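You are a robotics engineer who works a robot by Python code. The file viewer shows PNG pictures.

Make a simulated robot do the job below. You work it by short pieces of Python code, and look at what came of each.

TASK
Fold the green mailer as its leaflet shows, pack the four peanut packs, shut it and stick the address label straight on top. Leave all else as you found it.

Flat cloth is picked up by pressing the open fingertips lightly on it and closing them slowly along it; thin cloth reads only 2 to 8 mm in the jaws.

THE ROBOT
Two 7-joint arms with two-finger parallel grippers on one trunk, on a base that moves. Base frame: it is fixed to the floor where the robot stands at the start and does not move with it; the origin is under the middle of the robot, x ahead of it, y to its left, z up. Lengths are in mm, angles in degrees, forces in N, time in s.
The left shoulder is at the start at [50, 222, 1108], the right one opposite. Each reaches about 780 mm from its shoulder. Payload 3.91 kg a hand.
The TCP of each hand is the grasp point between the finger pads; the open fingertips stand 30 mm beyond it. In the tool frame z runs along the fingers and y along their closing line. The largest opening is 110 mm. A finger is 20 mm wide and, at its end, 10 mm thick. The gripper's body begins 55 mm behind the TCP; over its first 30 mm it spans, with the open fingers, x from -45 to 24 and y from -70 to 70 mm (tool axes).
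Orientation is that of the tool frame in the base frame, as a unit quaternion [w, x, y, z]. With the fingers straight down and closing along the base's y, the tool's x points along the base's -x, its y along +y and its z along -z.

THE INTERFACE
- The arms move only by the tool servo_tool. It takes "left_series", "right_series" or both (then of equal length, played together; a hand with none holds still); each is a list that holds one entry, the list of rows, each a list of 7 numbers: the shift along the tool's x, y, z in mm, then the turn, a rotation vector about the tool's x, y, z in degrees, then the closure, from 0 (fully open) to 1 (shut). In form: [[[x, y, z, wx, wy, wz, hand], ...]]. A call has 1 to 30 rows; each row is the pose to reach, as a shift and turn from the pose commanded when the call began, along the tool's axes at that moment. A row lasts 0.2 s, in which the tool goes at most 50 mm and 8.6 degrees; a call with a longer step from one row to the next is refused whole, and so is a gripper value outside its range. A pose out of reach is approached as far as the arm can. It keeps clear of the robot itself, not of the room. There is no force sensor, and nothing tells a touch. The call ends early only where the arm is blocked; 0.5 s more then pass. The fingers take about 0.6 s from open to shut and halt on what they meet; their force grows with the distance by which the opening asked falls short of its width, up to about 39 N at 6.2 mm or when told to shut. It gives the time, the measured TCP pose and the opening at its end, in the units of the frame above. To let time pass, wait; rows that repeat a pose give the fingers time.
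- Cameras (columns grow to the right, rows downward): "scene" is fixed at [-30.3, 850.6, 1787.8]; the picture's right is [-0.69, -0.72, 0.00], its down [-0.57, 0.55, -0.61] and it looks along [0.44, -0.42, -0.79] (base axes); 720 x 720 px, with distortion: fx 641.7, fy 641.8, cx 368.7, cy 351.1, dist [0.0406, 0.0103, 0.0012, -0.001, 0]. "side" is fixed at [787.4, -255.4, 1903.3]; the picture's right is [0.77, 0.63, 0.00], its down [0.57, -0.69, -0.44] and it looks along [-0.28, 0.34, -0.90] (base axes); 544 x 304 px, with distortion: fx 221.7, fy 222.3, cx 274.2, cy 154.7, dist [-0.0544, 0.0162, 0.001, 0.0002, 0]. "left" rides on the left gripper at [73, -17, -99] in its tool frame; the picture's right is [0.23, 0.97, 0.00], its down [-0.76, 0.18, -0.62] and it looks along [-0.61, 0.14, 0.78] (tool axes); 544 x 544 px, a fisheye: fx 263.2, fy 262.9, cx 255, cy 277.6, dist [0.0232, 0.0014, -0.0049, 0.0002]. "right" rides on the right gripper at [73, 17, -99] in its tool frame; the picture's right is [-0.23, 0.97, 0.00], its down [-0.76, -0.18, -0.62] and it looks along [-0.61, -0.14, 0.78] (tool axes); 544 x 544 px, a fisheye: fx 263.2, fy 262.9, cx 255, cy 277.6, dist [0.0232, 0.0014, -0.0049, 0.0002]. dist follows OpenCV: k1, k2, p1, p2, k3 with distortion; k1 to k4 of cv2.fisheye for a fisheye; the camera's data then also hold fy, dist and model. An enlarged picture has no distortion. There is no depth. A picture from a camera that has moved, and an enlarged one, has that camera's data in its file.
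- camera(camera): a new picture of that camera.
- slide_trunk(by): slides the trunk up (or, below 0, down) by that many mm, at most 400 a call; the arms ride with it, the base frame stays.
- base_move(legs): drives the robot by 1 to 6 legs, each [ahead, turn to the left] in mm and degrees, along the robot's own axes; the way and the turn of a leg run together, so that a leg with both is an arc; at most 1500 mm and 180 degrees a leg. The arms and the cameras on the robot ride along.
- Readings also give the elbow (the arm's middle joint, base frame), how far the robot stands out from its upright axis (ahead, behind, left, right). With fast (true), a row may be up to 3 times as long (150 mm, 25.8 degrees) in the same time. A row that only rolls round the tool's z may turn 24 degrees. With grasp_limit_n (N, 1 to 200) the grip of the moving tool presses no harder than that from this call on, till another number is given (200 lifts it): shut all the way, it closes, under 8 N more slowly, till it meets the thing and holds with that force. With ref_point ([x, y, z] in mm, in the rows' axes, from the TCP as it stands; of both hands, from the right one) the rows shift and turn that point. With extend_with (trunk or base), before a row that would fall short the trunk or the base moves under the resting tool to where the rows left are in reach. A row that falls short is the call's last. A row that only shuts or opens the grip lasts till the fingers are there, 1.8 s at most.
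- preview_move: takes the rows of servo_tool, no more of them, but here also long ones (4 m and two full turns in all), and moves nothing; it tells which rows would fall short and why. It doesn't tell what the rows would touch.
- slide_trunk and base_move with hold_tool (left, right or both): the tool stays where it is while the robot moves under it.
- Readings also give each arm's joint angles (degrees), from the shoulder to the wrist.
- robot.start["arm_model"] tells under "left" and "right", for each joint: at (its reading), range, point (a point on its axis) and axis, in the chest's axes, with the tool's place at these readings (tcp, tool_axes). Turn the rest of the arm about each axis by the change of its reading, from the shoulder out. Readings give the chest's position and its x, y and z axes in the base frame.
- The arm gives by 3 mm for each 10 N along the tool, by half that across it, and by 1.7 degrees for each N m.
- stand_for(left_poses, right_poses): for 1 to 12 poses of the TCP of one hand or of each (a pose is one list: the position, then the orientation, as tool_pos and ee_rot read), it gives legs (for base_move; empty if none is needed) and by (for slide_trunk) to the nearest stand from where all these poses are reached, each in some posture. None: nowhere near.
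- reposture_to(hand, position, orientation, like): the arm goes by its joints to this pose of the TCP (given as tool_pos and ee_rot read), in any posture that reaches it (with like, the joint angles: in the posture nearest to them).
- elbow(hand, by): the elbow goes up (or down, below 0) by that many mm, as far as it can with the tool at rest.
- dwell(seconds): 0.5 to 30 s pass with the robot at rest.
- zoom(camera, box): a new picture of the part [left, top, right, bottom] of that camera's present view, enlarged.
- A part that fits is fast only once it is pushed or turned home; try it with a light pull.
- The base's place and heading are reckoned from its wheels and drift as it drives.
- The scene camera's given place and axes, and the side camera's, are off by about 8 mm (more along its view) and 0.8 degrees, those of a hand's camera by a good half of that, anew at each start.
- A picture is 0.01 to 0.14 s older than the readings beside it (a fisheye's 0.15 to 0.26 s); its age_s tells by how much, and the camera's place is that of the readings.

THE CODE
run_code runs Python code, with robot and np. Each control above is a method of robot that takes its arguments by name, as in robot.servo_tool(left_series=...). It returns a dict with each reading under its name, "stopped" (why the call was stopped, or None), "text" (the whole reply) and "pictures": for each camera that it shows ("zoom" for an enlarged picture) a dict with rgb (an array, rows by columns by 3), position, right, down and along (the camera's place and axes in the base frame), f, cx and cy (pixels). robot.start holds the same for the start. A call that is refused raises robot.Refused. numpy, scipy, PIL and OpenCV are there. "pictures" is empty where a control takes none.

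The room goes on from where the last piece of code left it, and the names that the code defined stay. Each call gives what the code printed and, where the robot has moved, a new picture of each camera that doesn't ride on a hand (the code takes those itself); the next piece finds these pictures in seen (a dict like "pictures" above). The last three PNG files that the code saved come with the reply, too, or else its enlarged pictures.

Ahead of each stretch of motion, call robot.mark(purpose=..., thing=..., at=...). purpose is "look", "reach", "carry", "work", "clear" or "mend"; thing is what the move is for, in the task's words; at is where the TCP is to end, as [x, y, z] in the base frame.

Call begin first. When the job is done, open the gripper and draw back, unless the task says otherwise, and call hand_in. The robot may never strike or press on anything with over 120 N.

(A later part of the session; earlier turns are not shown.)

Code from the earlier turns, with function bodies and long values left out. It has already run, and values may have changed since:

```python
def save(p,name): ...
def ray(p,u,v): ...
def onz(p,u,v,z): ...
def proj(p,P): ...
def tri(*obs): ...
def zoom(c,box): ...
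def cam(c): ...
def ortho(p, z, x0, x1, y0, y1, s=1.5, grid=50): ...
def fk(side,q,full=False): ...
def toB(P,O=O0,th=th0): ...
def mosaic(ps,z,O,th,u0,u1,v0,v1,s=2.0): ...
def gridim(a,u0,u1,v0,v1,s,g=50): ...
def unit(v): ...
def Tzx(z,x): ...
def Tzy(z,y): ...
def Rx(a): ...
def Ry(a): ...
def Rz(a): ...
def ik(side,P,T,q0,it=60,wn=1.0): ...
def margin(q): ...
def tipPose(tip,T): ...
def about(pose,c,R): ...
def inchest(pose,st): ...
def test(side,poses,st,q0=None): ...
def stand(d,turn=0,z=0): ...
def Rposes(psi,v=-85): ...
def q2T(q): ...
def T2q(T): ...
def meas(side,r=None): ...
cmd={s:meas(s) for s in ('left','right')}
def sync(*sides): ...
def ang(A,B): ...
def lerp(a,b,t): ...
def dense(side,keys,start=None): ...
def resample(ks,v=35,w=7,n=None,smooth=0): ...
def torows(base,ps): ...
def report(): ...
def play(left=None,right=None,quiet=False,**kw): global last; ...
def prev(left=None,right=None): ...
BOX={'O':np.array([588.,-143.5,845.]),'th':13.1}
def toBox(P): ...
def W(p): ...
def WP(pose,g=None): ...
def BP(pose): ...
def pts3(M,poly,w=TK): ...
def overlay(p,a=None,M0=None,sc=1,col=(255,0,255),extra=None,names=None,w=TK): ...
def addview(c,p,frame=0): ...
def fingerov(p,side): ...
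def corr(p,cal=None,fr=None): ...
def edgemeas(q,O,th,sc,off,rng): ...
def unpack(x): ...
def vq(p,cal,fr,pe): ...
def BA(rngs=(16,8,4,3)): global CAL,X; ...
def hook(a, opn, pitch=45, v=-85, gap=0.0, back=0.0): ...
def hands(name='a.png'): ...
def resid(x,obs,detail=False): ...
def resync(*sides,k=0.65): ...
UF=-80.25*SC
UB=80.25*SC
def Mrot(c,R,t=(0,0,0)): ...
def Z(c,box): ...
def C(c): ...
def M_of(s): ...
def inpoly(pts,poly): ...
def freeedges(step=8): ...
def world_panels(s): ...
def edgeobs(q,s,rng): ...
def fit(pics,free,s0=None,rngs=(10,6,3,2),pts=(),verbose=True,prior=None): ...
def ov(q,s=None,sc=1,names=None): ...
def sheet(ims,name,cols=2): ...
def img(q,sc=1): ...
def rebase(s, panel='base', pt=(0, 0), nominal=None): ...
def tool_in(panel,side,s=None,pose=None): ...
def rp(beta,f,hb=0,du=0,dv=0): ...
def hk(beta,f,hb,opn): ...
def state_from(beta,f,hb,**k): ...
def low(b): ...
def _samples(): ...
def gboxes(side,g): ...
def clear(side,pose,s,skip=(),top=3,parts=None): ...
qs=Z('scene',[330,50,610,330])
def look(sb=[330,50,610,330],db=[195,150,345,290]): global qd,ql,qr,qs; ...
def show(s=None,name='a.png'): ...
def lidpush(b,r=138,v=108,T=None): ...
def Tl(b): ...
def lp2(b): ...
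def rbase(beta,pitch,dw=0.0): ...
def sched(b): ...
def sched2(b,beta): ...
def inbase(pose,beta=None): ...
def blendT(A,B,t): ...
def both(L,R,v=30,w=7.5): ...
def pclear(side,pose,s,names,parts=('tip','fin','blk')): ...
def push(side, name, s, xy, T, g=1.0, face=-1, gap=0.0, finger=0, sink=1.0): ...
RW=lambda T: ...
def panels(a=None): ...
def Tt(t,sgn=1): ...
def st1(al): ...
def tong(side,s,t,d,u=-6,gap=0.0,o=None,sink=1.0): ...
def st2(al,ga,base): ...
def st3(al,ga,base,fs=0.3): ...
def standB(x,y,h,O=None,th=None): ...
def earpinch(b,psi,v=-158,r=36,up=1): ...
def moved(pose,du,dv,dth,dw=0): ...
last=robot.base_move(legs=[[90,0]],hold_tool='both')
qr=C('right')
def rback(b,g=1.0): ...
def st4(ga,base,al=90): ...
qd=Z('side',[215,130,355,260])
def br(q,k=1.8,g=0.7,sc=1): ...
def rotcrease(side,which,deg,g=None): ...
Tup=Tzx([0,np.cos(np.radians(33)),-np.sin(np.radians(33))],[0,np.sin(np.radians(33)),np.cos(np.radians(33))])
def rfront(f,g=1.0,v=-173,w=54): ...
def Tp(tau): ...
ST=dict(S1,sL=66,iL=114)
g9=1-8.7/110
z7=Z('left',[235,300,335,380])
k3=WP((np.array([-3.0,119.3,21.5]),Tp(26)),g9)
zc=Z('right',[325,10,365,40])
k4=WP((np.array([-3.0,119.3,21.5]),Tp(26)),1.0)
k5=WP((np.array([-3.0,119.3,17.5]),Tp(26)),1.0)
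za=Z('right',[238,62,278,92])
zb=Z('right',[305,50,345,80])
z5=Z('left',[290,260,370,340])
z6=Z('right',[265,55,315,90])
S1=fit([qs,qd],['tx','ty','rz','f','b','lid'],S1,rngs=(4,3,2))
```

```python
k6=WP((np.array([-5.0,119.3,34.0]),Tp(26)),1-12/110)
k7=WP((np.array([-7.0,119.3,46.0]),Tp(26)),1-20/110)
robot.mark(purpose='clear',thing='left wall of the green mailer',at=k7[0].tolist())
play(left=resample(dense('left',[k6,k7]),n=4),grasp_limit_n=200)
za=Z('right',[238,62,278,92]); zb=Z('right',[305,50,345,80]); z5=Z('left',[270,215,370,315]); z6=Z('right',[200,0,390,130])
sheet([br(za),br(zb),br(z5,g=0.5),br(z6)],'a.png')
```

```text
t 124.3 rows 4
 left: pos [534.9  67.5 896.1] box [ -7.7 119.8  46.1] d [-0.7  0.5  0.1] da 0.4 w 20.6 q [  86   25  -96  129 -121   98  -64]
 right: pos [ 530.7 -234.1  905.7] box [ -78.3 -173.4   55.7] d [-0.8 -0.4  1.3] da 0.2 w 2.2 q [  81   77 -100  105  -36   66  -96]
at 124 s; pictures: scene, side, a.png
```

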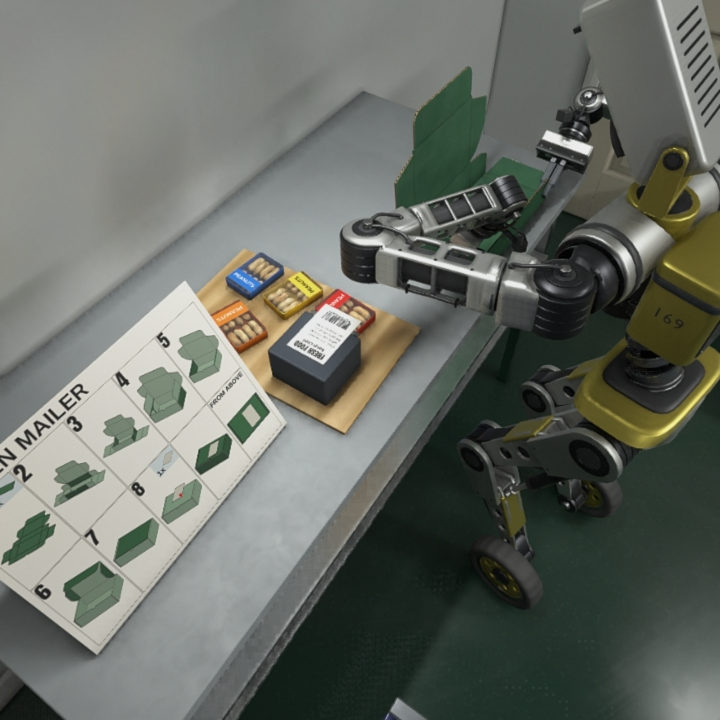

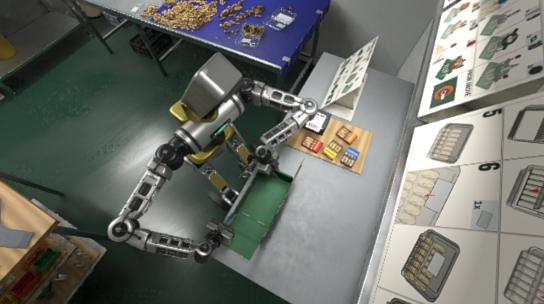

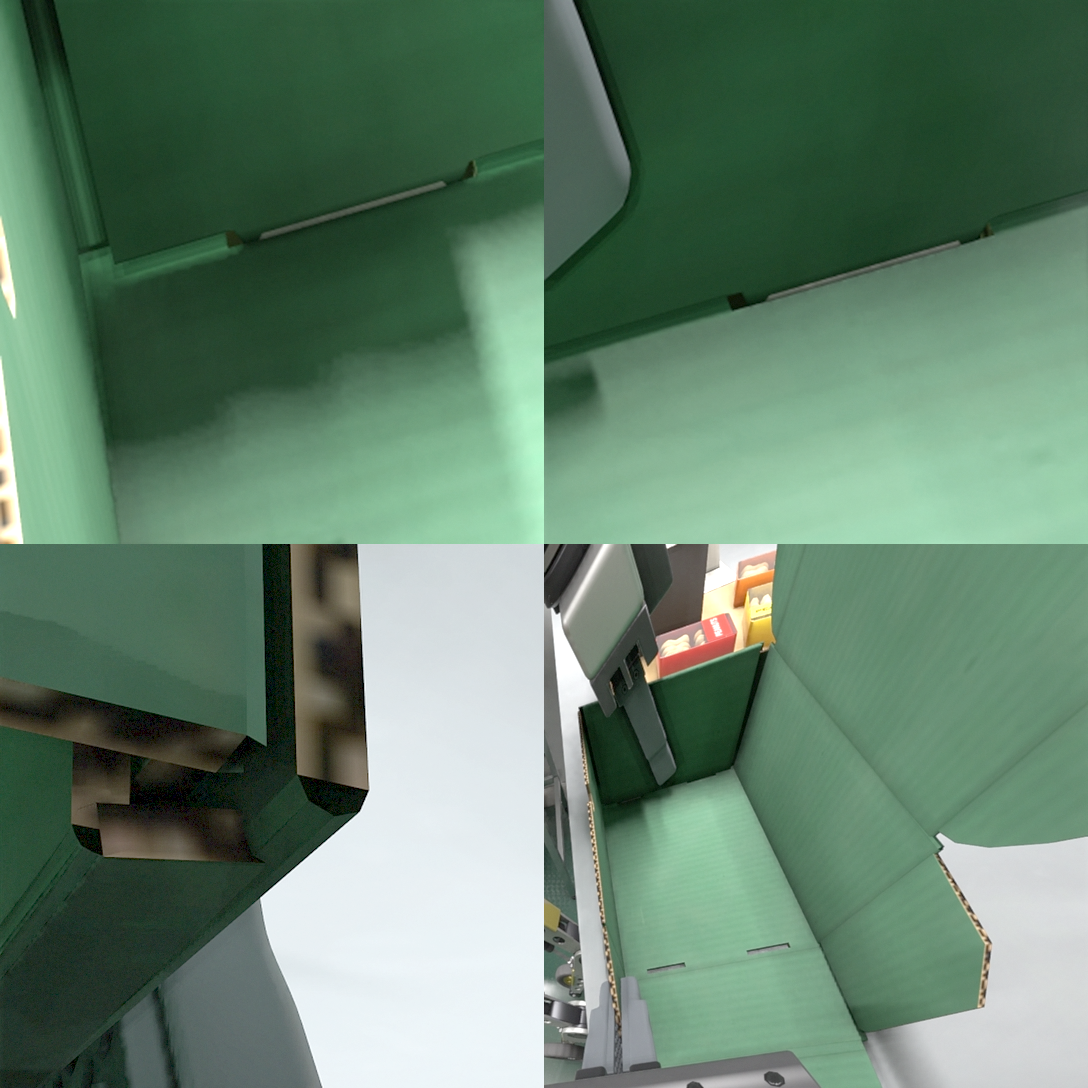

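```python
look([310,50,640,340],[215,130,355,260])
S1=fit([qs,qd],['tx','ty','rz','f','b','lid'],dict(S1,sL=90,iL=90,wL=90),rngs=(4,3,2))
ST=rebase(S1); print(BOX); report()
print(BP(cmd['left'])[0],BP(cmd['right'])[0])
print(tool_in('feR','right',ST))
SW=dict(ST,f=85.3)
TR=RW(Tup)
def earF(e,o,r=35,h=42,T=TR,s=None):
    s=dict(s or SW,feR=e); return push('right','feR',s,(UF-h,-(120.4+r)),T,g=1-o/110,finger=-1),s
def earB(e,o,r=35,h=42,T=TR,s=None):
    s=dict(s or SW,beR=e); return push('right','beR',s,(UB+h,-(120.4+r)),T,g=1-o/110,finger=1),s
for e,o in [(0,20),(10,45),(25,70),(45,85),(60,85),(75,85),(90,85),(110,85),(135,85),(155,85)]:
    p,s=earF(e,o); print(e,toBox(p[0]).round(),clear('right',p,s,top=3))
for e,o in [(0,85),(10,85),(25,85),(45,85),(60,85),(75,85),(90,85),(110,85),(135,85),(155,85)]:
    p,s=earB(e,o,s=dict(SW,feR=45)); print(e,toBox(p[0]).round(),clear('right',p,s,top=3,skip=('beR',)))
```

```text
n [143, 92] tx=4.7(0.3) ty=-2.7(0.2) rz=-0.6(0.1) f=89.1(0.2) b=85.1(0.3) lid=-1.1(0.4)
{'O': array([574. , -49.3, 850. ]), 'th': np.float64(12.092443570130085)}
 left: pos [534.9  67.5 896.1] box [-13.8 122.4  46.1] d [-0.7  0.5  0.1] da 0.4 w 20.6 q [  86   25  -96  129 -121   98  -64]
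 right: pos [ 530.7 -234.1  905.7] box [ -81.1 -171.6   55.7] d [-0.8 -0.4  1.3] da 0.2 w 2.2 q [  81   77 -100  105  -36   66  -96]
[-13.1 121.9  46. ] [ -80.2 -171.2   54.4]
(array([-133.6, -171.6,    1. ]), array([[-0.8,  0. ,  0.5],
       [ 0.5,  0. ,  0.8],
       [-0. ,  1. , -0. ]]))
0 [ -75. -181.   59.] [(-0.9, 'fin-', 'feR'), (-0.4, 'tip-', 'feR'), (15.2, 'tip+', 'feR')]
10 [ -56. -181.   60.] [(-0.9, 'tip-', 'feR'), (1.5, 'fin-', 'feR'), (28.8, 'tip-', 'front')]
25 [ -34. -180.   60.] [(-0.8, 'tip-', 'feR'), (5.2, 'fin-', 'feR'), (28.1, 'tip-', 'front')]
45 [ -16. -176.   61.] [(-0.7, 'tip-', 'feR'), (11.3, 'fin-', 'feR'), (27.6, 'tip-', 'front')]
60 [  -9. -169.   62.] [(-0.4, 'tip-', 'feR'), (13.6, 'fin-', 'feR'), (27.4, 'tip-', 'front')]
75 [  -3. -162.   62.] [(-0.8, 'tip-', 'feR'), (16.6, 'fin-', 'feR'), (27.0, 'fin+', 'beR')]
90 [  -0. -151.   63.] [(-0.8, 'tip-', 'feR'), (17.4, 'fin-', 'feR'), (23.0, 'blk+', 'beR')]
110 [  -1. -139.   63.] [(-0.8, 'tip-', 'feR'), (13.7, 'fin-', 'feR'), (20.0, 'body', 'beR')]
135 [  -6. -126.   62.] [(-0.8, 'tip-', 'feR'), (8.2, 'fin-', 'feR'), (17.8, 'fin-', 'front')]
155 [ -15. -116.   61.] [(-0.4, 'tip-', 'feR'), (2.1, 'fin-', 'feR'), (8.3, 'fin-', 'front')]
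0 [  43. -181.   59.] [(13.8, 'fin-', 'feR'), (18.8, 'tip-', 'feR'), (20.3, 'cam', 'flR')]
10 [  36. -181.   60.] [(7.0, 'fin-', 'feR'), (11.8, 'tip-', 'feR'), (26.2, 'cam', 'flR')]
25 [  27. -180.   60.] [(-1.7, 'fin-', 'feR'), (3.1, 'tip-', 'feR'), (28.1, 'tip+', 'back')]
45 [  16. -176.   61.] [(-7.3, 'fin-', 'feR'), (-3.9, 'tip-', 'feR'), (27.5, 'tip+', 'back')]
60 [   9. -169.   62.] [(-6.1, 'fin-', 'feR'), (-3.5, 'tip-', 'feR'), (27.4, 'tip+', 'back')]
75 [   4. -161.   62.] [(-7.4, 'fin-', 'feR'), (-3.1, 'tip-', 'feR'), (28.1, 'tip+', 'back')]
90 [   1. -151.   63.] [(-8.3, 'fin-', 'feR'), (-0.1, 'tip-', 'feR'), (24.4, 'blk-', 'feR')]
110 [   1. -140.   63.] [(-9.5, 'fin-', 'feR'), (7.9, 'tip-', 'feR'), (15.6, 'blk-', 'feR')]
135 [   6. -126.   62.] [(-4.0, 'fin-', 'feR'), (5.1, 'blk-', 'feR'), (13.3, 'body', 'feR')]
155 [  15. -117.   61.] [(-0.2, 'blk-', 'feR'), (3.6, 'fin-', 'feR'), (5.4, 'body', 'feR')]
at 124 s; pictures: 438_zoom.png, 439_zoom.png
```

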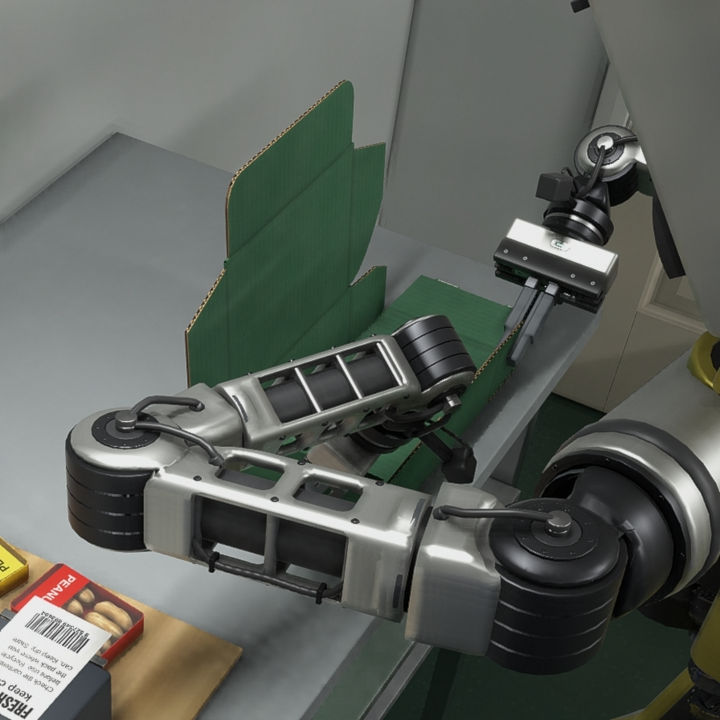

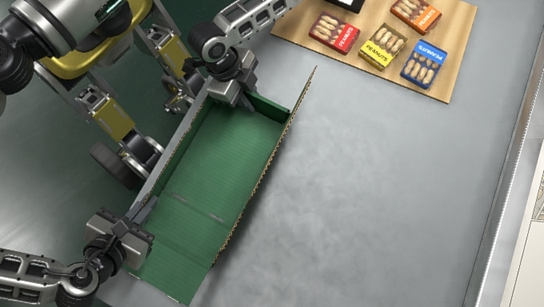

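```python
def symB(e,r=50,h=40):
    o=110.
    for _ in range(4):
        p,s=earB(e,o,r=r,h=h,s=dict(SW,feR=max(e,60))); u=toBox(p[0])[0]; o=float(np.clip(o+2*u,0,110))
    p,s=earB(e,o,r=r,h=h,s=dict(SW,feR=max(e,60))); return p,s,o
K=[]
for e,o in [(0,12),(12,36),(28,62),(45,80),(65,88),(90,88),(108,88),(125,88)]:
    p,s=earF(e,o,r=38,h=39); K.append(p); print(e,toBox(p[0]).round(),clear('right',p,s,top=2,skip=('feR',)))
K2=[]
for e in [0,15,30,45,60,75,90,110,130,142,155]:
    p,s,o=symB(e); K2.append(p); print(e,round(o),toBox(p[0]).round(),clear('right',p,s,top=3,skip=('beR',)))
mid=[WP((np.array([4,-232,62.]),Tup),1-92/110),WP((np.array([40,-236,60.]),Tup),0.0),WP((toBox(K2[0][0])+[5,0,0],Tup),0.0)]
p1=resample(dense('right',K),v=18)
p2=resample(dense('right',mid,start=K[-1]),v=35,smooth=1)
p3=resample(dense('right',K2[:9],start=mid[-1]),v=16)
for p in p2: print(toBox(p[0]).round(),clear('right',p,dict(SW,feR=62),top=2,skip=('feR',)))
prev(right=p1+p2+p3)
```

```text
0 [ -79. -184.   56.] [(28.4, 'tip+', 'wR'), (28.8, 'tip-', 'wR')]
12 [ -58. -184.   57.] [(29.2, 'tip+', 'wR'), (29.2, 'tip-', 'wR')]
28 [ -35. -182.   58.] [(30.0, 'tip+', 'wR'), (30.0, 'tip-', 'wR')]
45 [ -16. -178.   58.] [(30.4, 'tip-', 'front'), (30.8, 'tip+', 'wR')]
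65 [  -2. -167.   59.] [(23.6, 'fin+', 'beR'), (26.4, 'blk+', 'beR')]
90 [   4. -151.   60.] [(16.3, 'blk+', 'beR'), (17.5, 'fin+', 'beR')]
108 [   4. -139.   60.] [(14.2, 'blk+', 'beR'), (15.2, 'body', 'beR')]
125 [   1. -128.   60.] [(15.8, 'body', 'beR'), (17.1, 'blk+', 'beR')]
0 110 [  30. -196.   57.] [(8.1, 'tip-', 'feR'), (24.7, 'fin-', 'feR'), (29.4, 'tip-', 'wR')]
15 110 [  17. -196.   58.] [(14.7, 'tip-', 'feR'), (30.2, 'fin-', 'feR'), (30.6, 'tip+', 'wR')]
30 110 [   4. -192.   59.] [(18.3, 'tip-', 'feR'), (31.7, 'tip+', 'wR'), (31.7, 'tip-', 'wR')]
45 97 [  -0. -187.   60.] [(12.0, 'tip-', 'feR'), (27.3, 'fin-', 'feR'), (32.6, 'tip+', 'wR')]
60 76 [  -0. -177.   61.] [(-0.3, 'tip-', 'feR'), (13.7, 'fin-', 'feR'), (33.5, 'tip+', 'wR')]
75 63 [   0. -165.   62.] [(-0.1, 'tip-', 'feR'), (16.4, 'fin-', 'feR'), (34.1, 'tip+', 'wR')]
90 56 [  -0. -151.   62.] [(-0.9, 'tip-', 'feR'), (17.1, 'fin-', 'feR'), (30.9, 'body', 'flR')]
110 58 [  -0. -134.   62.] [(-0.7, 'tip-', 'feR'), (13.6, 'fin-', 'feR'), (23.4, 'body', 'flR')]
130 71 [   0. -118.   61.] [(-1.0, 'tip-', 'feR'), (8.9, 'fin-', 'feR'), (21.4, 'body', 'flR')]
142 84 [  -0. -110.   61.] [(-1.1, 'tip-', 'feR'), (5.8, 'fin-', 'feR'), (20.8, 'body', 'flR')]
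155 103 [  -0. -103.   60.] [(-1.2, 'tip-', 'feR'), (1.4, 'fin-', 'feR'), (12.0, 'blk+', 'flR')]
[   2. -162.   60.] [(19.5, 'fin+', 'beR'), (21.2, 'blk+', 'beR')]
[   3. -195.   61.] [(17.8, 'fin+', 'beR'), (22.8, 'tip+', 'beR')]
[  11. -227.   61.] [(13.8, 'tip+', 'beR'), (21.9, 'fin+', 'beR')]
[  37. -228.   60.] [(6.6, 'tip+', 'beR'), (21.1, 'fin+', 'beR')]
[  35. -196.   57.] [(4.0, 'fin+', 'beR'), (4.2, 'tip+', 'beR')]
20 rows: every row is in reach
at 124 s; pictures: scene, side
```

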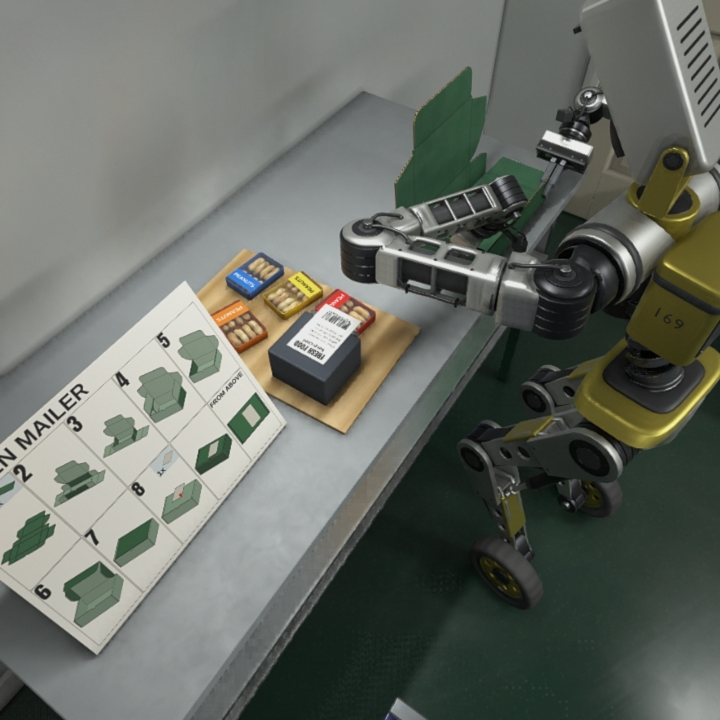

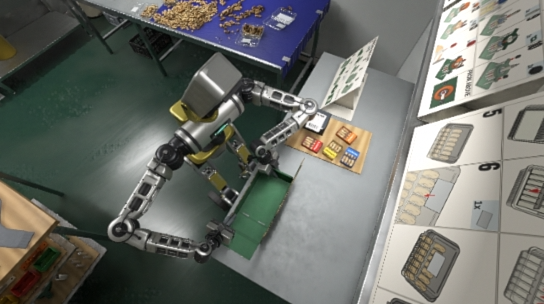

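```python
K=[]
for e,o in [(0,14),(12,32),(28,50),(45,60),(65,60),(90,60),(108,60),(122,60)]:
    p,s=earF(e,o,r=50,h=39); K.append(p); print(e,toBox(p[0]).round(),clear('right',p,s,top=2,skip=('feR',)))
mid=[WP((np.array([3,-234,62.]),Tup),1-90/110),WP((np.array([42,-240,60.]),Tup),0.0),WP((toBox(K2[0][0])+[7,0,0],Tup),0.0)]
LH=WP((np.array([-13.0,121.2,46.0]),Tp(26)),1.0)
robot.mark(purpose='reach',thing='left wall of the green mailer',at=LH[0].tolist())
play(left=[LH,LH],quiet=True)
LH2=WP((np.array([-13.0,121.2,43.5]),Tp(26)),1.0)
p0=[(*cmd['right'],1-14/110)]
p1=resample(dense('right',K,start=p0[0]),v=14)
p2=resample(dense('right',mid,start=K[-1]),v=32,smooth=1)
robot.mark(purpose='work',thing='right front ear of the green mailer',at=K[-1][0].tolist())
play(left=[LH2],right=p0+p1)
qd=Z('side',[215,130,355,260]); qa=C('right')
robot.mark(purpose='reach',thing='right back ear of the green mailer',at=mid[-1][0].tolist())
play(right=p2)
qd1=qd
look([310,50,640,340],[215,130,355,260])
S1=fit([qs,qd],['tx','ty','rz','f','b','lid','feR'],dict(SW,feR=61),rngs=(8,5,3,2))
sheet([ov(qd1,dict(S1,feR=122)),ov(qd,S1),ov(qa,dict(S1,feR=122)),ov(qr,S1)],'a.png')
```

```text
0 [ -78. -196.   56.] [(28.5, 'tip+', 'wR'), (28.8, 'tip-', 'wR')]
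12 [ -58. -196.   57.] [(29.4, 'tip+', 'wR'), (29.4, 'tip-', 'wR')]
28 [ -35. -193.   58.] [(30.6, 'tip+', 'wR'), (30.6, 'tip-', 'wR')]
45 [ -18. -186.   59.] [(31.5, 'tip+', 'wR'), (31.5, 'tip-', 'wR')]
65 [  -5. -172.   60.] [(32.6, 'tip+', 'wR'), (32.6, 'tip-', 'wR')]
90 [   2. -151.   61.] [(23.5, 'body', 'beR'), (29.3, 'body', 'flR')]
108 [   2. -136.   61.] [(16.4, 'body', 'beR'), (22.4, 'body', 'flR')]
122 [  -2. -124.   60.] [(18.6, 'body', 'beR'), (24.2, 'body', 'flR')]
t 128.2 rows 13
 left: pos [536.5  66.9 896.1] box [-12.3 121.5  46.1] d [0.7 0.3 2.6] da 0.7 w 8.9 q [  86   25  -96  129 -121   98  -64]
 right: pos [ 596.6 -169.7  911. ] box [  -3.1 -122.4   61. ] d [-0.7  1.3  0.6] da 0.3 w 60.0 q [  86   60 -103   95  -33   62  -92]
t 129.8 rows 6
 left: pos [536.2  66.9 896.1] box [-12.6 121.6  46.1] d [0.4 0.4 2.6] da 0.4 w 8.8 q [  86   25  -96  129 -121   98  -64]
 right: pos [ 650.5 -234.5  907.8] box [  36.  -197.1   57.8] d [-1.2 -1.5  0.7] da 0.1 w 110.2 q [  85   56 -101   74  -29   77 -100]
n [146, 86] tx=2.0(0.2) ty=1.0(0.2) rz=0.6(0.1) f=84.8(0.2) b=85.0(0.3) lid=-0.7(0.4) feR=61.7(0.9)
at 130 s; pictures: scene, side, a.png
```

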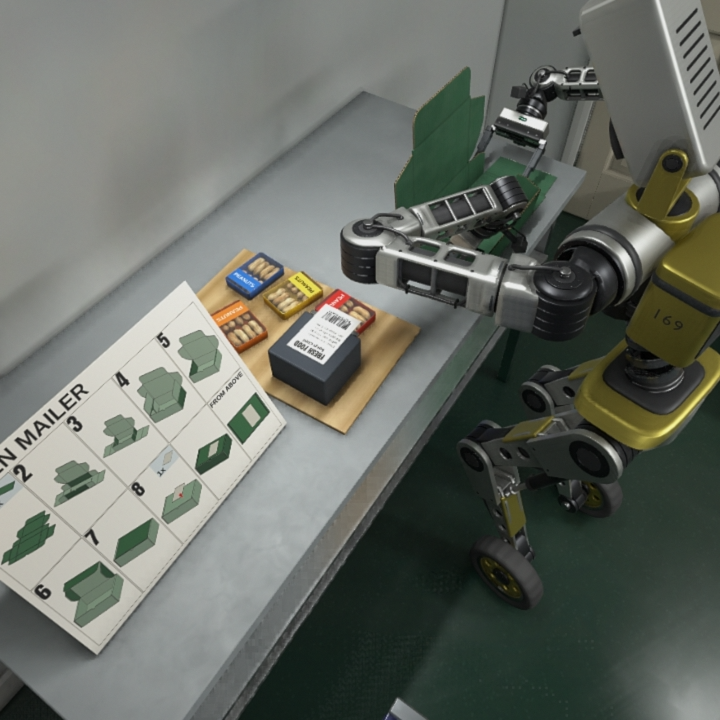

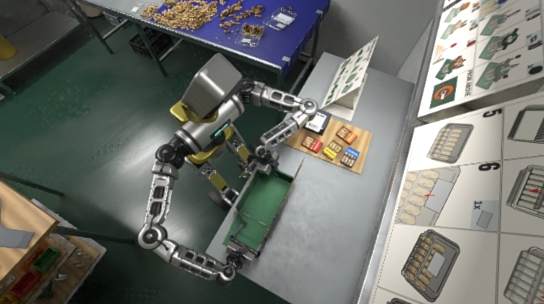

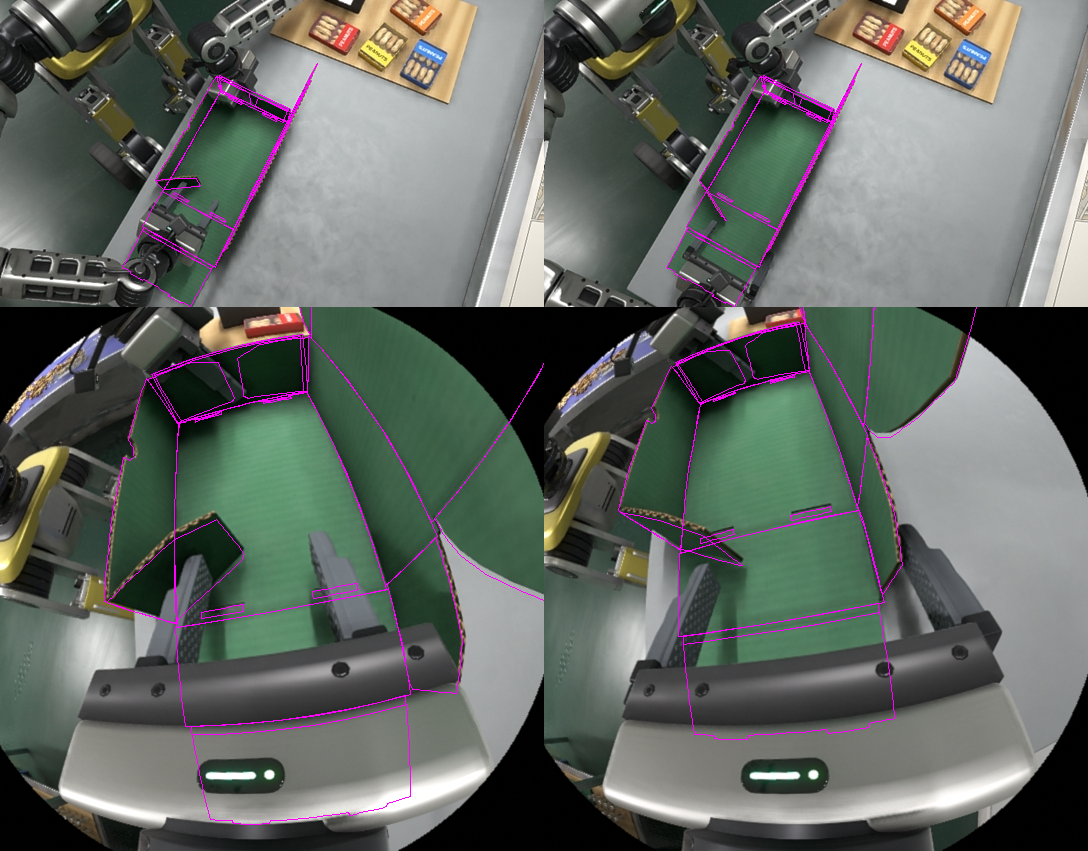

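```python
K2s=[moved_ for moved_ in [(p[0]+Rz(BOX['th'])@np.array([1.5,0,0]),p[1],p[2]) for p in K2]]
robot.mark(purpose='work',thing='right ears of the green mailer',at=K2s[8][0].tolist())
play(right=resample(dense('right',K2s[:9]),v=14))
look([310,50,640,340],[215,130,355,260]); qd2=Z('side',[235,185,300,235])
S1=fit([qs,qd,qd2],['tx','ty','rz','f','b','lid','feR','beR'],dict(SW,feR=130,beR=130),rngs=(6,4,3,2))
SRn=fit([qr],['tx','ty','rz','feR','beR'],S1,rngs=(4,3,2))
sheet([ov(qd2,S1),ov(qr,SRn)],'a.png')
```

```text
t 131.7 rows 8
 left: pos [536.   66.8 896.1] box [-12.9 121.5  46.1] d [0.1 0.3 2.6] da 0.3 w 8.8 q [  86   25  -96  129 -121   98  -64]
 right: pos [ 598.5 -165.5  911.1] box [  -0.4 -118.7   61.1] d [-1.9 -0.4 -0.3] da 0.4 w 70.4 q [  86   60 -102   95  -34   62  -90]
n [127, 72, 34] tx=0.9(0.2) ty=0.7(0.2) rz=0.3(0.0) f=85.2(0.2) b=84.6(0.4) lid=-0.1(0.5) feR=130.1(0.7) beR=129.9(0.6)
n [60] tx=0.4(0.2) ty=4.2(0.3) rz=0.2(0.1) feR=128.8(0.7) beR=128.2(0.6)
at 132 s; pictures: scene, side, a.png
```

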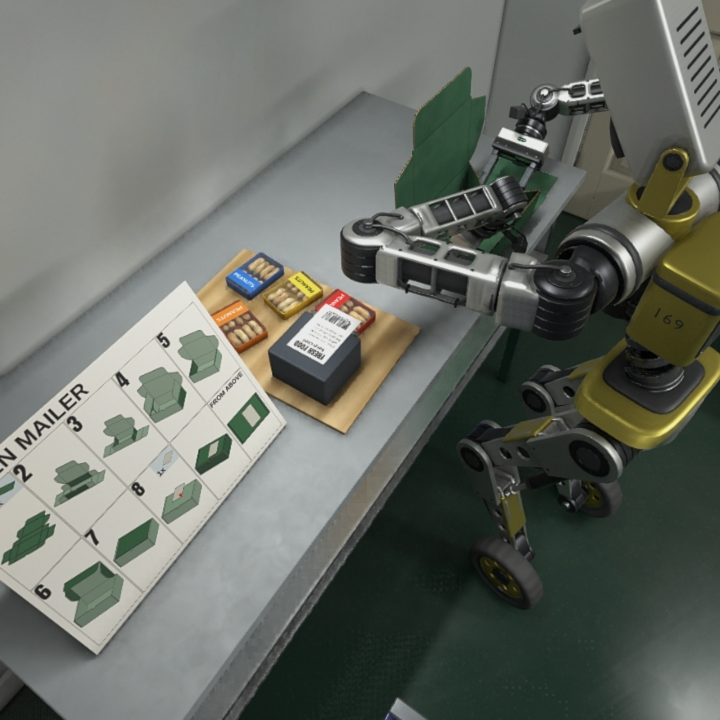

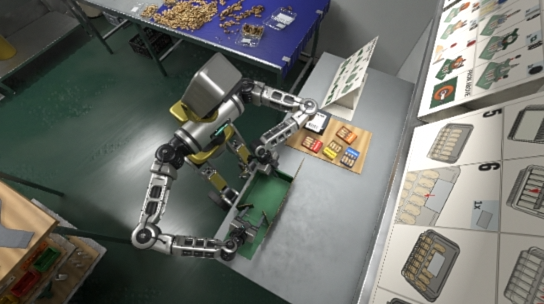

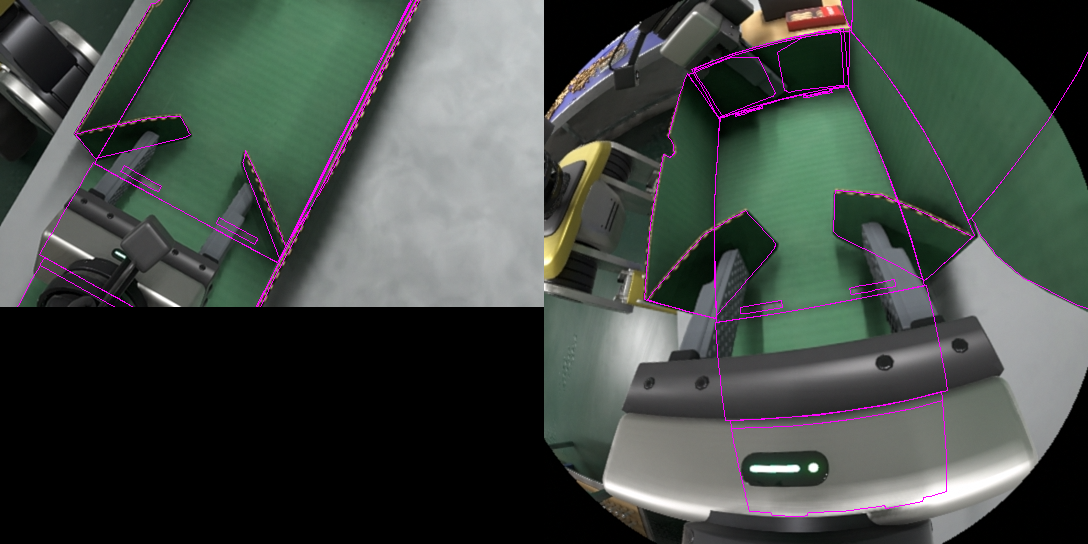

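```python
play(right=[(*cmd['right'],1-82/110),(*cmd['right'],1-92/110)],grasp_limit_n=15)
qd2=Z('side',[235,185,300,235]); qr=C('right')
S2=fit([qd2],['feR','beR'],dict(S1,feR=138,beR=138),rngs=(8,6,4,3,2))
SRn=fit([qr],['feR','beR'],dict(SRn,feR=S2['feR'],beR=S2['beR']),rngs=(4,3,2))
sheet([ov(qd2,S2),ov(qr,SRn)],'a.png')
```

```text
t 132.7 rows 2
 left: pos [536.   66.8 896.1] box [-12.9 121.5  46.1] d [0.1 0.3 2.6] da 0.3 w 8.8 q [  86   25  -96  129 -121   98  -64]
 right: pos [ 598.9 -164.8  911.1] box [   0.1 -118.1   61.1] d [-1.4  0.2 -0.3] da 0.3 w 92.0 q [  85   60 -102   95  -33   61  -91]
n [34] feR=139.9(0.4) beR=138.0(25.0)
n [68] feR=139.9(0.6) beR=139.6(0.5)
at 133 s; pictures: scene, side, a.png
```

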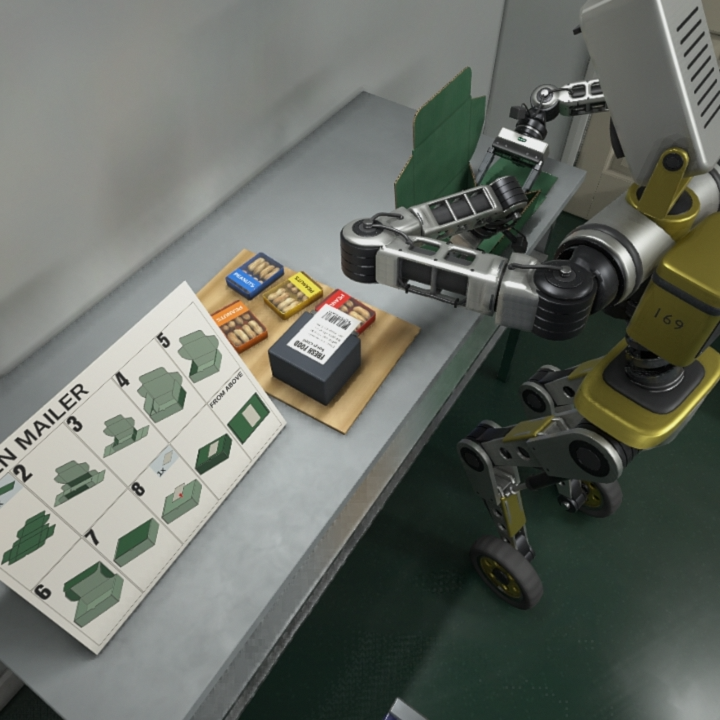

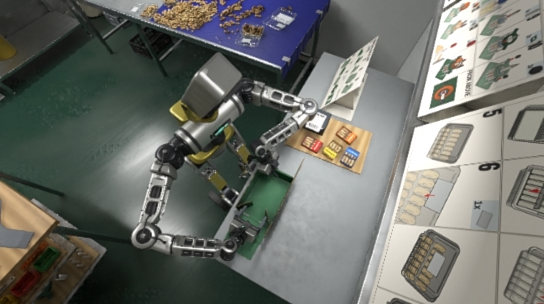

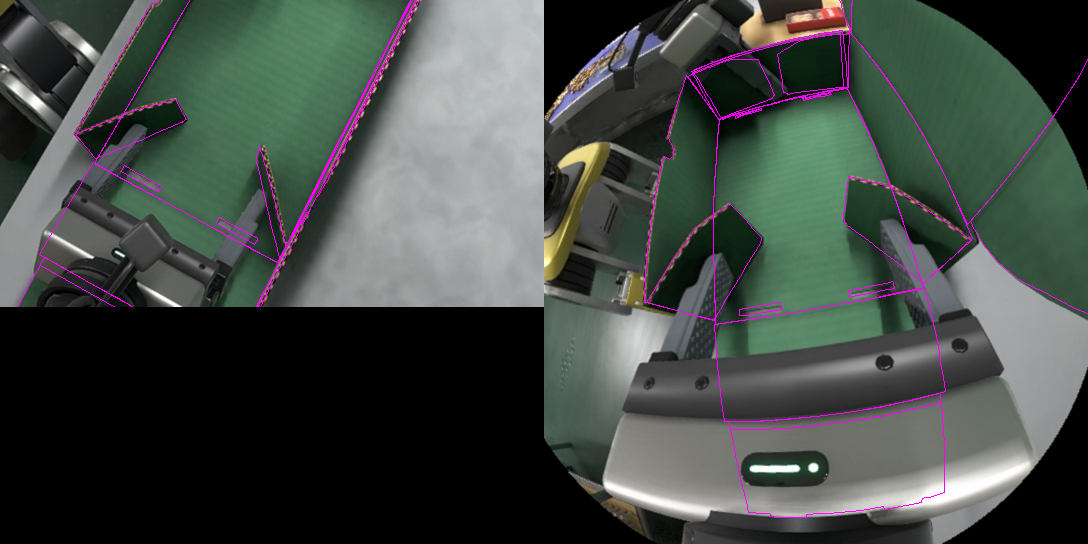

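```python
Pb,Tb=BP(cmd['right'])
ka=WP((Pb+[0,7,0],Tb),1-98/110); kb=WP((Pb+[0,15,0],Tb),0.0)
print(clear('right',kb,dict(S1,feR=160,beR=160),top=6))
robot.mark(purpose='work',thing='right ears of the green mailer',at=kb[0].tolist())
play(right=resample(dense('right',[ka,kb]),n=3))
qd2=Z('side',[235,185,300,235]); qr=C('right')
SRn=fit([qr],['feR','beR'],dict(SRn,feR=157,beR=157),rngs=(8,6,4,3,2))
S2=dict(S1,feR=SRn['feR'],beR=SRn['beR'])
sheet([ov(qd2,S2),ov(qr,SRn)],'a.png')
```

```text
[(0.3, 'tip-', 'feR'), (0.6, 'tip+', 'beR'), (1.9, 'fin-', 'feR'), (2.3, 'fin+', 'beR'), (9.2, 'blk+', 'flR'), (11.0, 'fin-', 'front')]
t 133.7 rows 3
 left: pos [536.   66.7 896.1] box [-12.9 121.4  46.1] d [0.1 0.2 2.6] da 0.3 w 8.8 q [  86   25  -96  129 -121   98  -64]
 right: pos [ 597.  -149.6  911.6] box [   1.5 -102.9   61.6] d [-0.   0.5  0.2] da 0.4 w 109.7 q [  85   59 -102   97  -34   59  -89]
n [68] feR=158.5(0.6) beR=159.9(0.5)
at 134 s; pictures: scene, side, a.png
```

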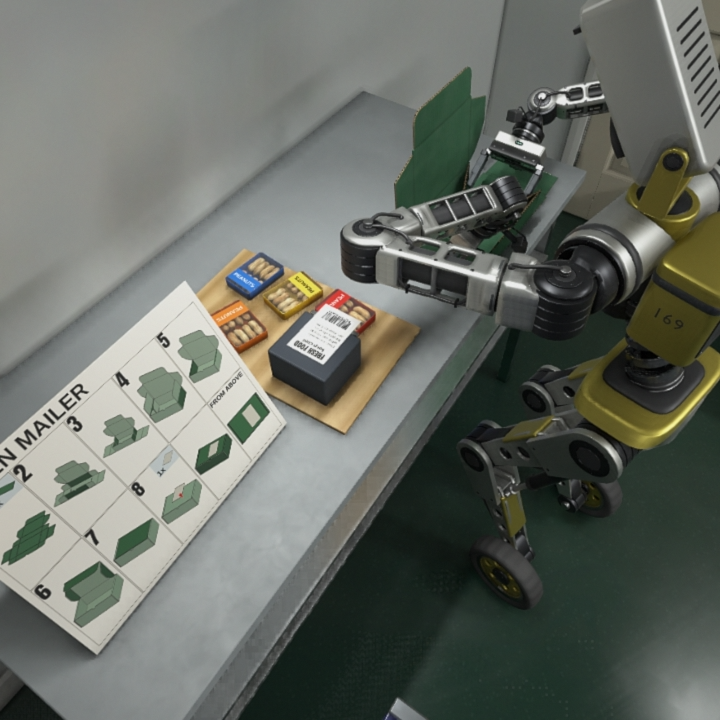

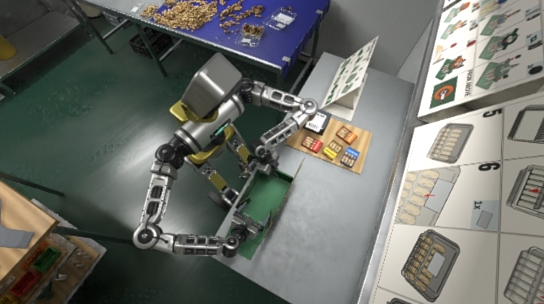

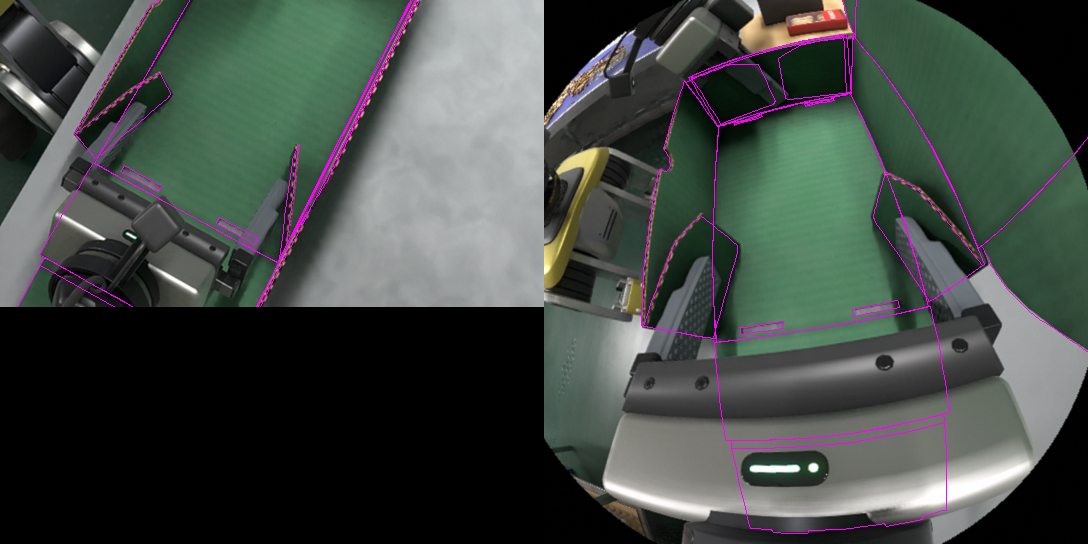

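```python
ST=dict(S1,feR=81,beR=81)
T45R=Tt(45,-1); T45b=Rz(-BOX['th'])@T45R
def tiltstate(phi,s):   # box rolled about its left bottom edge
    c=np.array([0,124.9,0]); R=Rx(-phi); t=c-R@c
    return dict(s,rx=-phi,ty=s['ty']+t[1],tz=t[2])
LH2b=BP(LH2)
def ltilt(phi): return WP(about(LH2b,[0,124.9+0.7,-2.5],Rx(-phi)),1.0)
UR=-10.
pre=WP(tipPose([UR,-303,16],T45b),1.0)
keys=[WP((np.array([0.5,-120,61.]),Tup),1-70/110),WP((np.array([0,-152,62.]),Tup),1-56/110),WP((np.array([0,-190,66.]),Tup),1-45/110),
      (W([-5,-265,80]),blendT(RW(Tup),T45R,0.55),1.0) if False else lerp(WP((np.array([-4,-280,85.]),Tup),1.0),(W([-4,-280,85.]),T45R,1.0),0.6),(W([UR,-335,70]),T45R,1.0),pre]
pr=resample(dense('right',keys),v=30,w=8,smooth=1)
n=len(pr); pl=[ltilt(6*np.clip((i-(n-6))/5,0,1)) for i in range(n)]
for i,p in enumerate(pr):
    ph=4*np.clip((i-(n-6))/5,0,1)
    print(toBox(p[0]).round(),round(110*(1-p[2])),clear('right',p,tiltstate(ph,ST),top=2,skip=('feR','beR') if i<3 else ()))
prev(left=pl,right=pr)
```

```text
[   1. -121.   61.] 74 [(23.1, 'body', 'flR'), (27.6, 'fin-', 'front')]
[   0. -149.   62.] 58 [(31.8, 'body', 'flR'), (34.4, 'tip+', 'wR')]
[   0. -177.   65.] 49 [(37.0, 'tip+', 'wR'), (37.0, 'tip-', 'wR')]
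[  -0. -196.   68.] 41 [(32.0, 'tip+', 'beR'), (36.2, 'tip-', 'feR')]
[  -1. -214.   71.] 33 [(38.0, 'tip-', 'sR'), (38.0, 'tip-', 'wR')]
[  -2. -226.   74.] 27 [(39.1, 'tip-', 'iR'), (39.7, 'tip-', 'sR')]
[  -2. -239.   76.] 21 [(41.0, 'tip-', 'iR'), (43.7, 'tip-', 'table')]
[  -3. -251.   79.] 14 [(43.6, 'tip-', 'iR'), (46.3, 'tip-', 'table')]
[  -3. -264.   80.] 9 [(45.4, 'tip-', 'iR'), (48.1, 'tip-', 'table')]
[  -4. -276.   81.] 6 [(46.3, 'tip-', 'iR'), (49.0, 'tip-', 'table')]
[  -5. -288.   81.] 2 [(47.7, 'tip-', 'iR'), (50.4, 'tip-', 'table')]
[  -6. -300.   80.] 0 [(42.1, 'tip-', 'iR'), (48.1, 'tip+', 'iR')]
[  -7. -311.   77.] 0 [(38.2, 'tip-', 'iR'), (42.0, 'tip+', 'iR')]
[  -9. -322.   73.] 0 [(37.0, 'tip-', 'iR'), (38.9, 'tip+', 'iR')]
[ -10. -331.   63.] 0 [(32.8, 'tip+', 'iR'), (33.9, 'tip-', 'iR')]
[ -10. -324.   37.] 0 [(8.9, 'tip-', 'table'), (16.0, 'tip+', 'table')]
16 rows: right hand would fall short: row 15, 16 (row 15: joint 6, 7 at its end (1 is at the shoulder); short by 16.0 mm and 9.0 degrees; another posture of the arm reaches the last pose; with extend_with the robot looks for a place from which the rows are in reach)
at 134 s; pictures: scene, side
```

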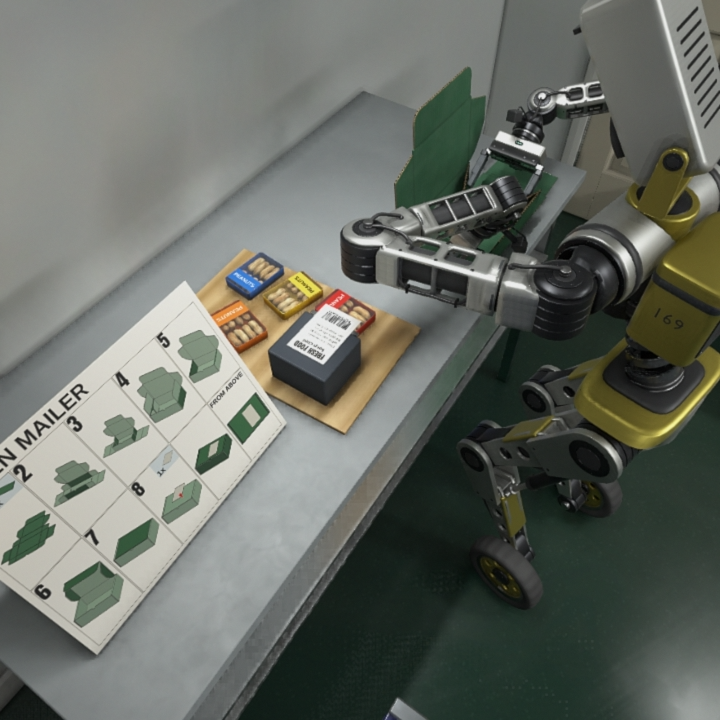

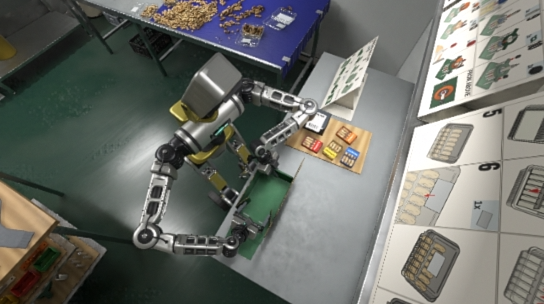

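```python
stn=standB(180,1,0); q0=last['right_joint angles']
def TY(t,yaw=0,flip=False):
    T=Tzx([0,np.sin(np.radians(t)),-np.cos(np.radians(t))],[1 if flip else -1,0,0]); return Rz(-yaw)@T
for flip,yaw in [(False,0),(False,25),(True,0),(True,25)]:
    print('flip',flip,'yaw',yaw)
    ps=[('mid',(np.array([-4,-280,85.]),blendT(Tup,TY(45,yaw,flip),0.5))),('pre',tipPose([-10,-303,16],TY(45,yaw,flip))),('in',tipPose([-10,-265,10],TY(45,yaw,flip))),('a45',tipPose([-10,-220,95],TY(45,yaw,flip))),('a90',tipPose([-10,-135,130],TY(40,yaw/2,flip))),('g90',tipPose([-10,-110,85],TY(15,0,flip))),('g140',tipPose([-10,-110,45],TY(0,0,flip))),('press',(np.array([-12,-120,36.]),Ry(-26)@TY(0,0,flip)))]
    test('right',ps,stn,q0)
print(Ry(-26)@TY(0),Tp(26))
```

```text
flip False yaw 0
  r mid        err   0.0  0.0 m  19.4 [  74   63  -76   69  -46   96 -141] wr [ 488 -467  -52] el [ 200 -478  -37]
  r pre        err   0.0 14.6 m   0.0 [  45   52  -26   63  -80  110 -172] wr [ 480 -501  -84] el [ 198 -451 -121]
  r in         err   0.0  8.4 m   0.0 [  41   52  -26   73  -77  105 -172] wr [ 472 -464  -90] el [ 187 -453 -131]
  r a45        err   0.0  0.0 m   5.5 [  55   60  -41   85  -63   99 -167] wr [ 463 -420   -5] el [ 189 -474  -78]
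  r a90        err   0.0  0.0 m  22.8 [  68   59  -53  100  -63   91 -149] wr [ 442 -323   43] el [ 211 -468  -52]
  r g90        err   0.0  0.0 m  28.7 [  91   52  -83  109  -76   86 -135] wr [ 419 -216   42] el [ 248 -445    6]
  r g140       err   0.0  0.0 m  29.3 [  98   44  -98  111  -86   86 -125] wr [ 407 -160    9] el [ 275 -416   29]
  r press      err   0.0  0.0 m  13.7 [  86   56  -96  130 -122   73 -112] wr [ 326 -188  -49] el [ 232 -458  -16]
flip False yaw 25
  r mid        err   0.0  0.0 m  31.1 [  74   69  -76   80  -48   84 -129] wr [ 457 -464  -42] el [ 170 -494  -29]
  r pre        err   0.0  0.0 m   2.9 [  38   73  -40   83  -59   77 -169] wr [ 413 -500  -84] el [ 125 -502  -70]
  r in         err   0.0  0.0 m  11.7 [  24   66  -20   91  -70   78 -160] wr [ 405 -463  -90] el [ 118 -491 -109]
  r a45        err   0.0  0.0 m  27.8 [  34   69  -22  102  -68   81 -144] wr [ 396 -419   -5] el [ 129 -497  -85]
  r a90        err   0.0  0.0 m  30.9 [  62   62  -46  108  -67   84 -137] wr [ 412 -326   43] el [ 189 -479  -59]
  r g90        err   0.0  0.0 m  28.4 [  90   52  -82  109  -77   87 -134] wr [ 419 -216   42] el [ 248 -445    4]
  r g140       err   0.0  0.0 m  29.2 [  98   44  -98  111  -86   86 -125] wr [ 407 -160    9] el [ 275 -416   29]
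  r press      err   0.0  0.0 m  13.7 [  86   56  -96  130 -122   73 -112] wr [ 326 -188  -49] el [ 232 -458  -16]
flip True yaw 0
  r mid        err   0.0  0.0 m  27.7 [ 81  67 -88  74 -41  87 -53] wr [ 472 -471  -52] el [ 185 -487  -19]
  r pre        err   0.0  0.0 m  23.9 [ 78  63 -88  63 -47  91 -16] wr [ 480 -501  -84] el [ 197 -480  -31]
  r in         err   0.0  0.0 m  29.3 [ 74  65 -84  73 -49  86 -10] wr [ 472 -464  -90] el [ 189 -483  -38]
  r a45        err   0.0  0.0 m  27.9 [ 83  67 -82  85 -48  87   5] wr [ 463 -420   -5] el [ 183 -489  -13]
  r a90        err   0.0  0.0 m  34.1 [ 89  63 -81 100 -53  81  25] wr [ 442 -323   43] el [ 203 -478    1]
  r g90        err   0.0  0.0 m  32.4 [ 97  52 -91 109 -74  83  44] wr [ 419 -216   42] el [ 246 -446   24]
  r g140       err   0.0  0.0 m  30.0 [ 99  44 -99 111 -85  85  54] wr [ 407 -160    9] el [ 275 -415   33]
  r press      err   0.0  0.0 m  13.7 [  83   56  -93  130 -123   74   67] wr [ 326 -188  -49] el [ 230 -459  -24]
flip True yaw 25
  r mid        err   0.0  0.0 m  38.3 [ 76  73 -84  81 -37  77 -46] wr [ 441 -481  -62] el [ 155 -500  -23]
  r pre        err   0.0  0.0 m  45.8 [ 68  77 -79  83 -48  69   5] wr [ 413 -500  -84] el [ 130 -508  -28]
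  r in         err   0.0  0.0 m  51.0 [ 61  78 -73  91 -51  64  11] wr [ 405 -463  -90] el [ 125 -509  -35]
  r a45        err   0.0  0.0 m  41.5 [ 68  79 -66 102 -55  68  29] wr [ 396 -419   -5] el [ 122 -511  -20]
  r a90        err   0.0  0.0 m  36.5 [ 80  67 -69 108 -60  76  39] wr [ 412 -326   43] el [ 181 -490  -16]
  r g90        err   0.0  0.0 m  31.5 [ 95  52 -89 109 -74  83  45] wr [ 419 -216   42] el [ 246 -446   19]
  r g140       err   0.0  0.0 m  30.0 [ 99  44 -99 111 -85  85  54] wr [ 407 -160    9] el [ 275 -415   32]
  r press      err   0.0  0.0 m  13.7 [  83   56  -93  130 -123   74   67] wr [ 326 -188  -49] el [ 230 -459  -25]
[[-0.9  0.   0.4]
 [ 0.   1.   0. ]
 [-0.4  0.  -0.9]] [[-0.9  0.   0.4]
 [ 0.   1.   0. ]
 [-0.4  0.  -0.9]]
at 134 s; pictures: none, as the robot has not moved
```

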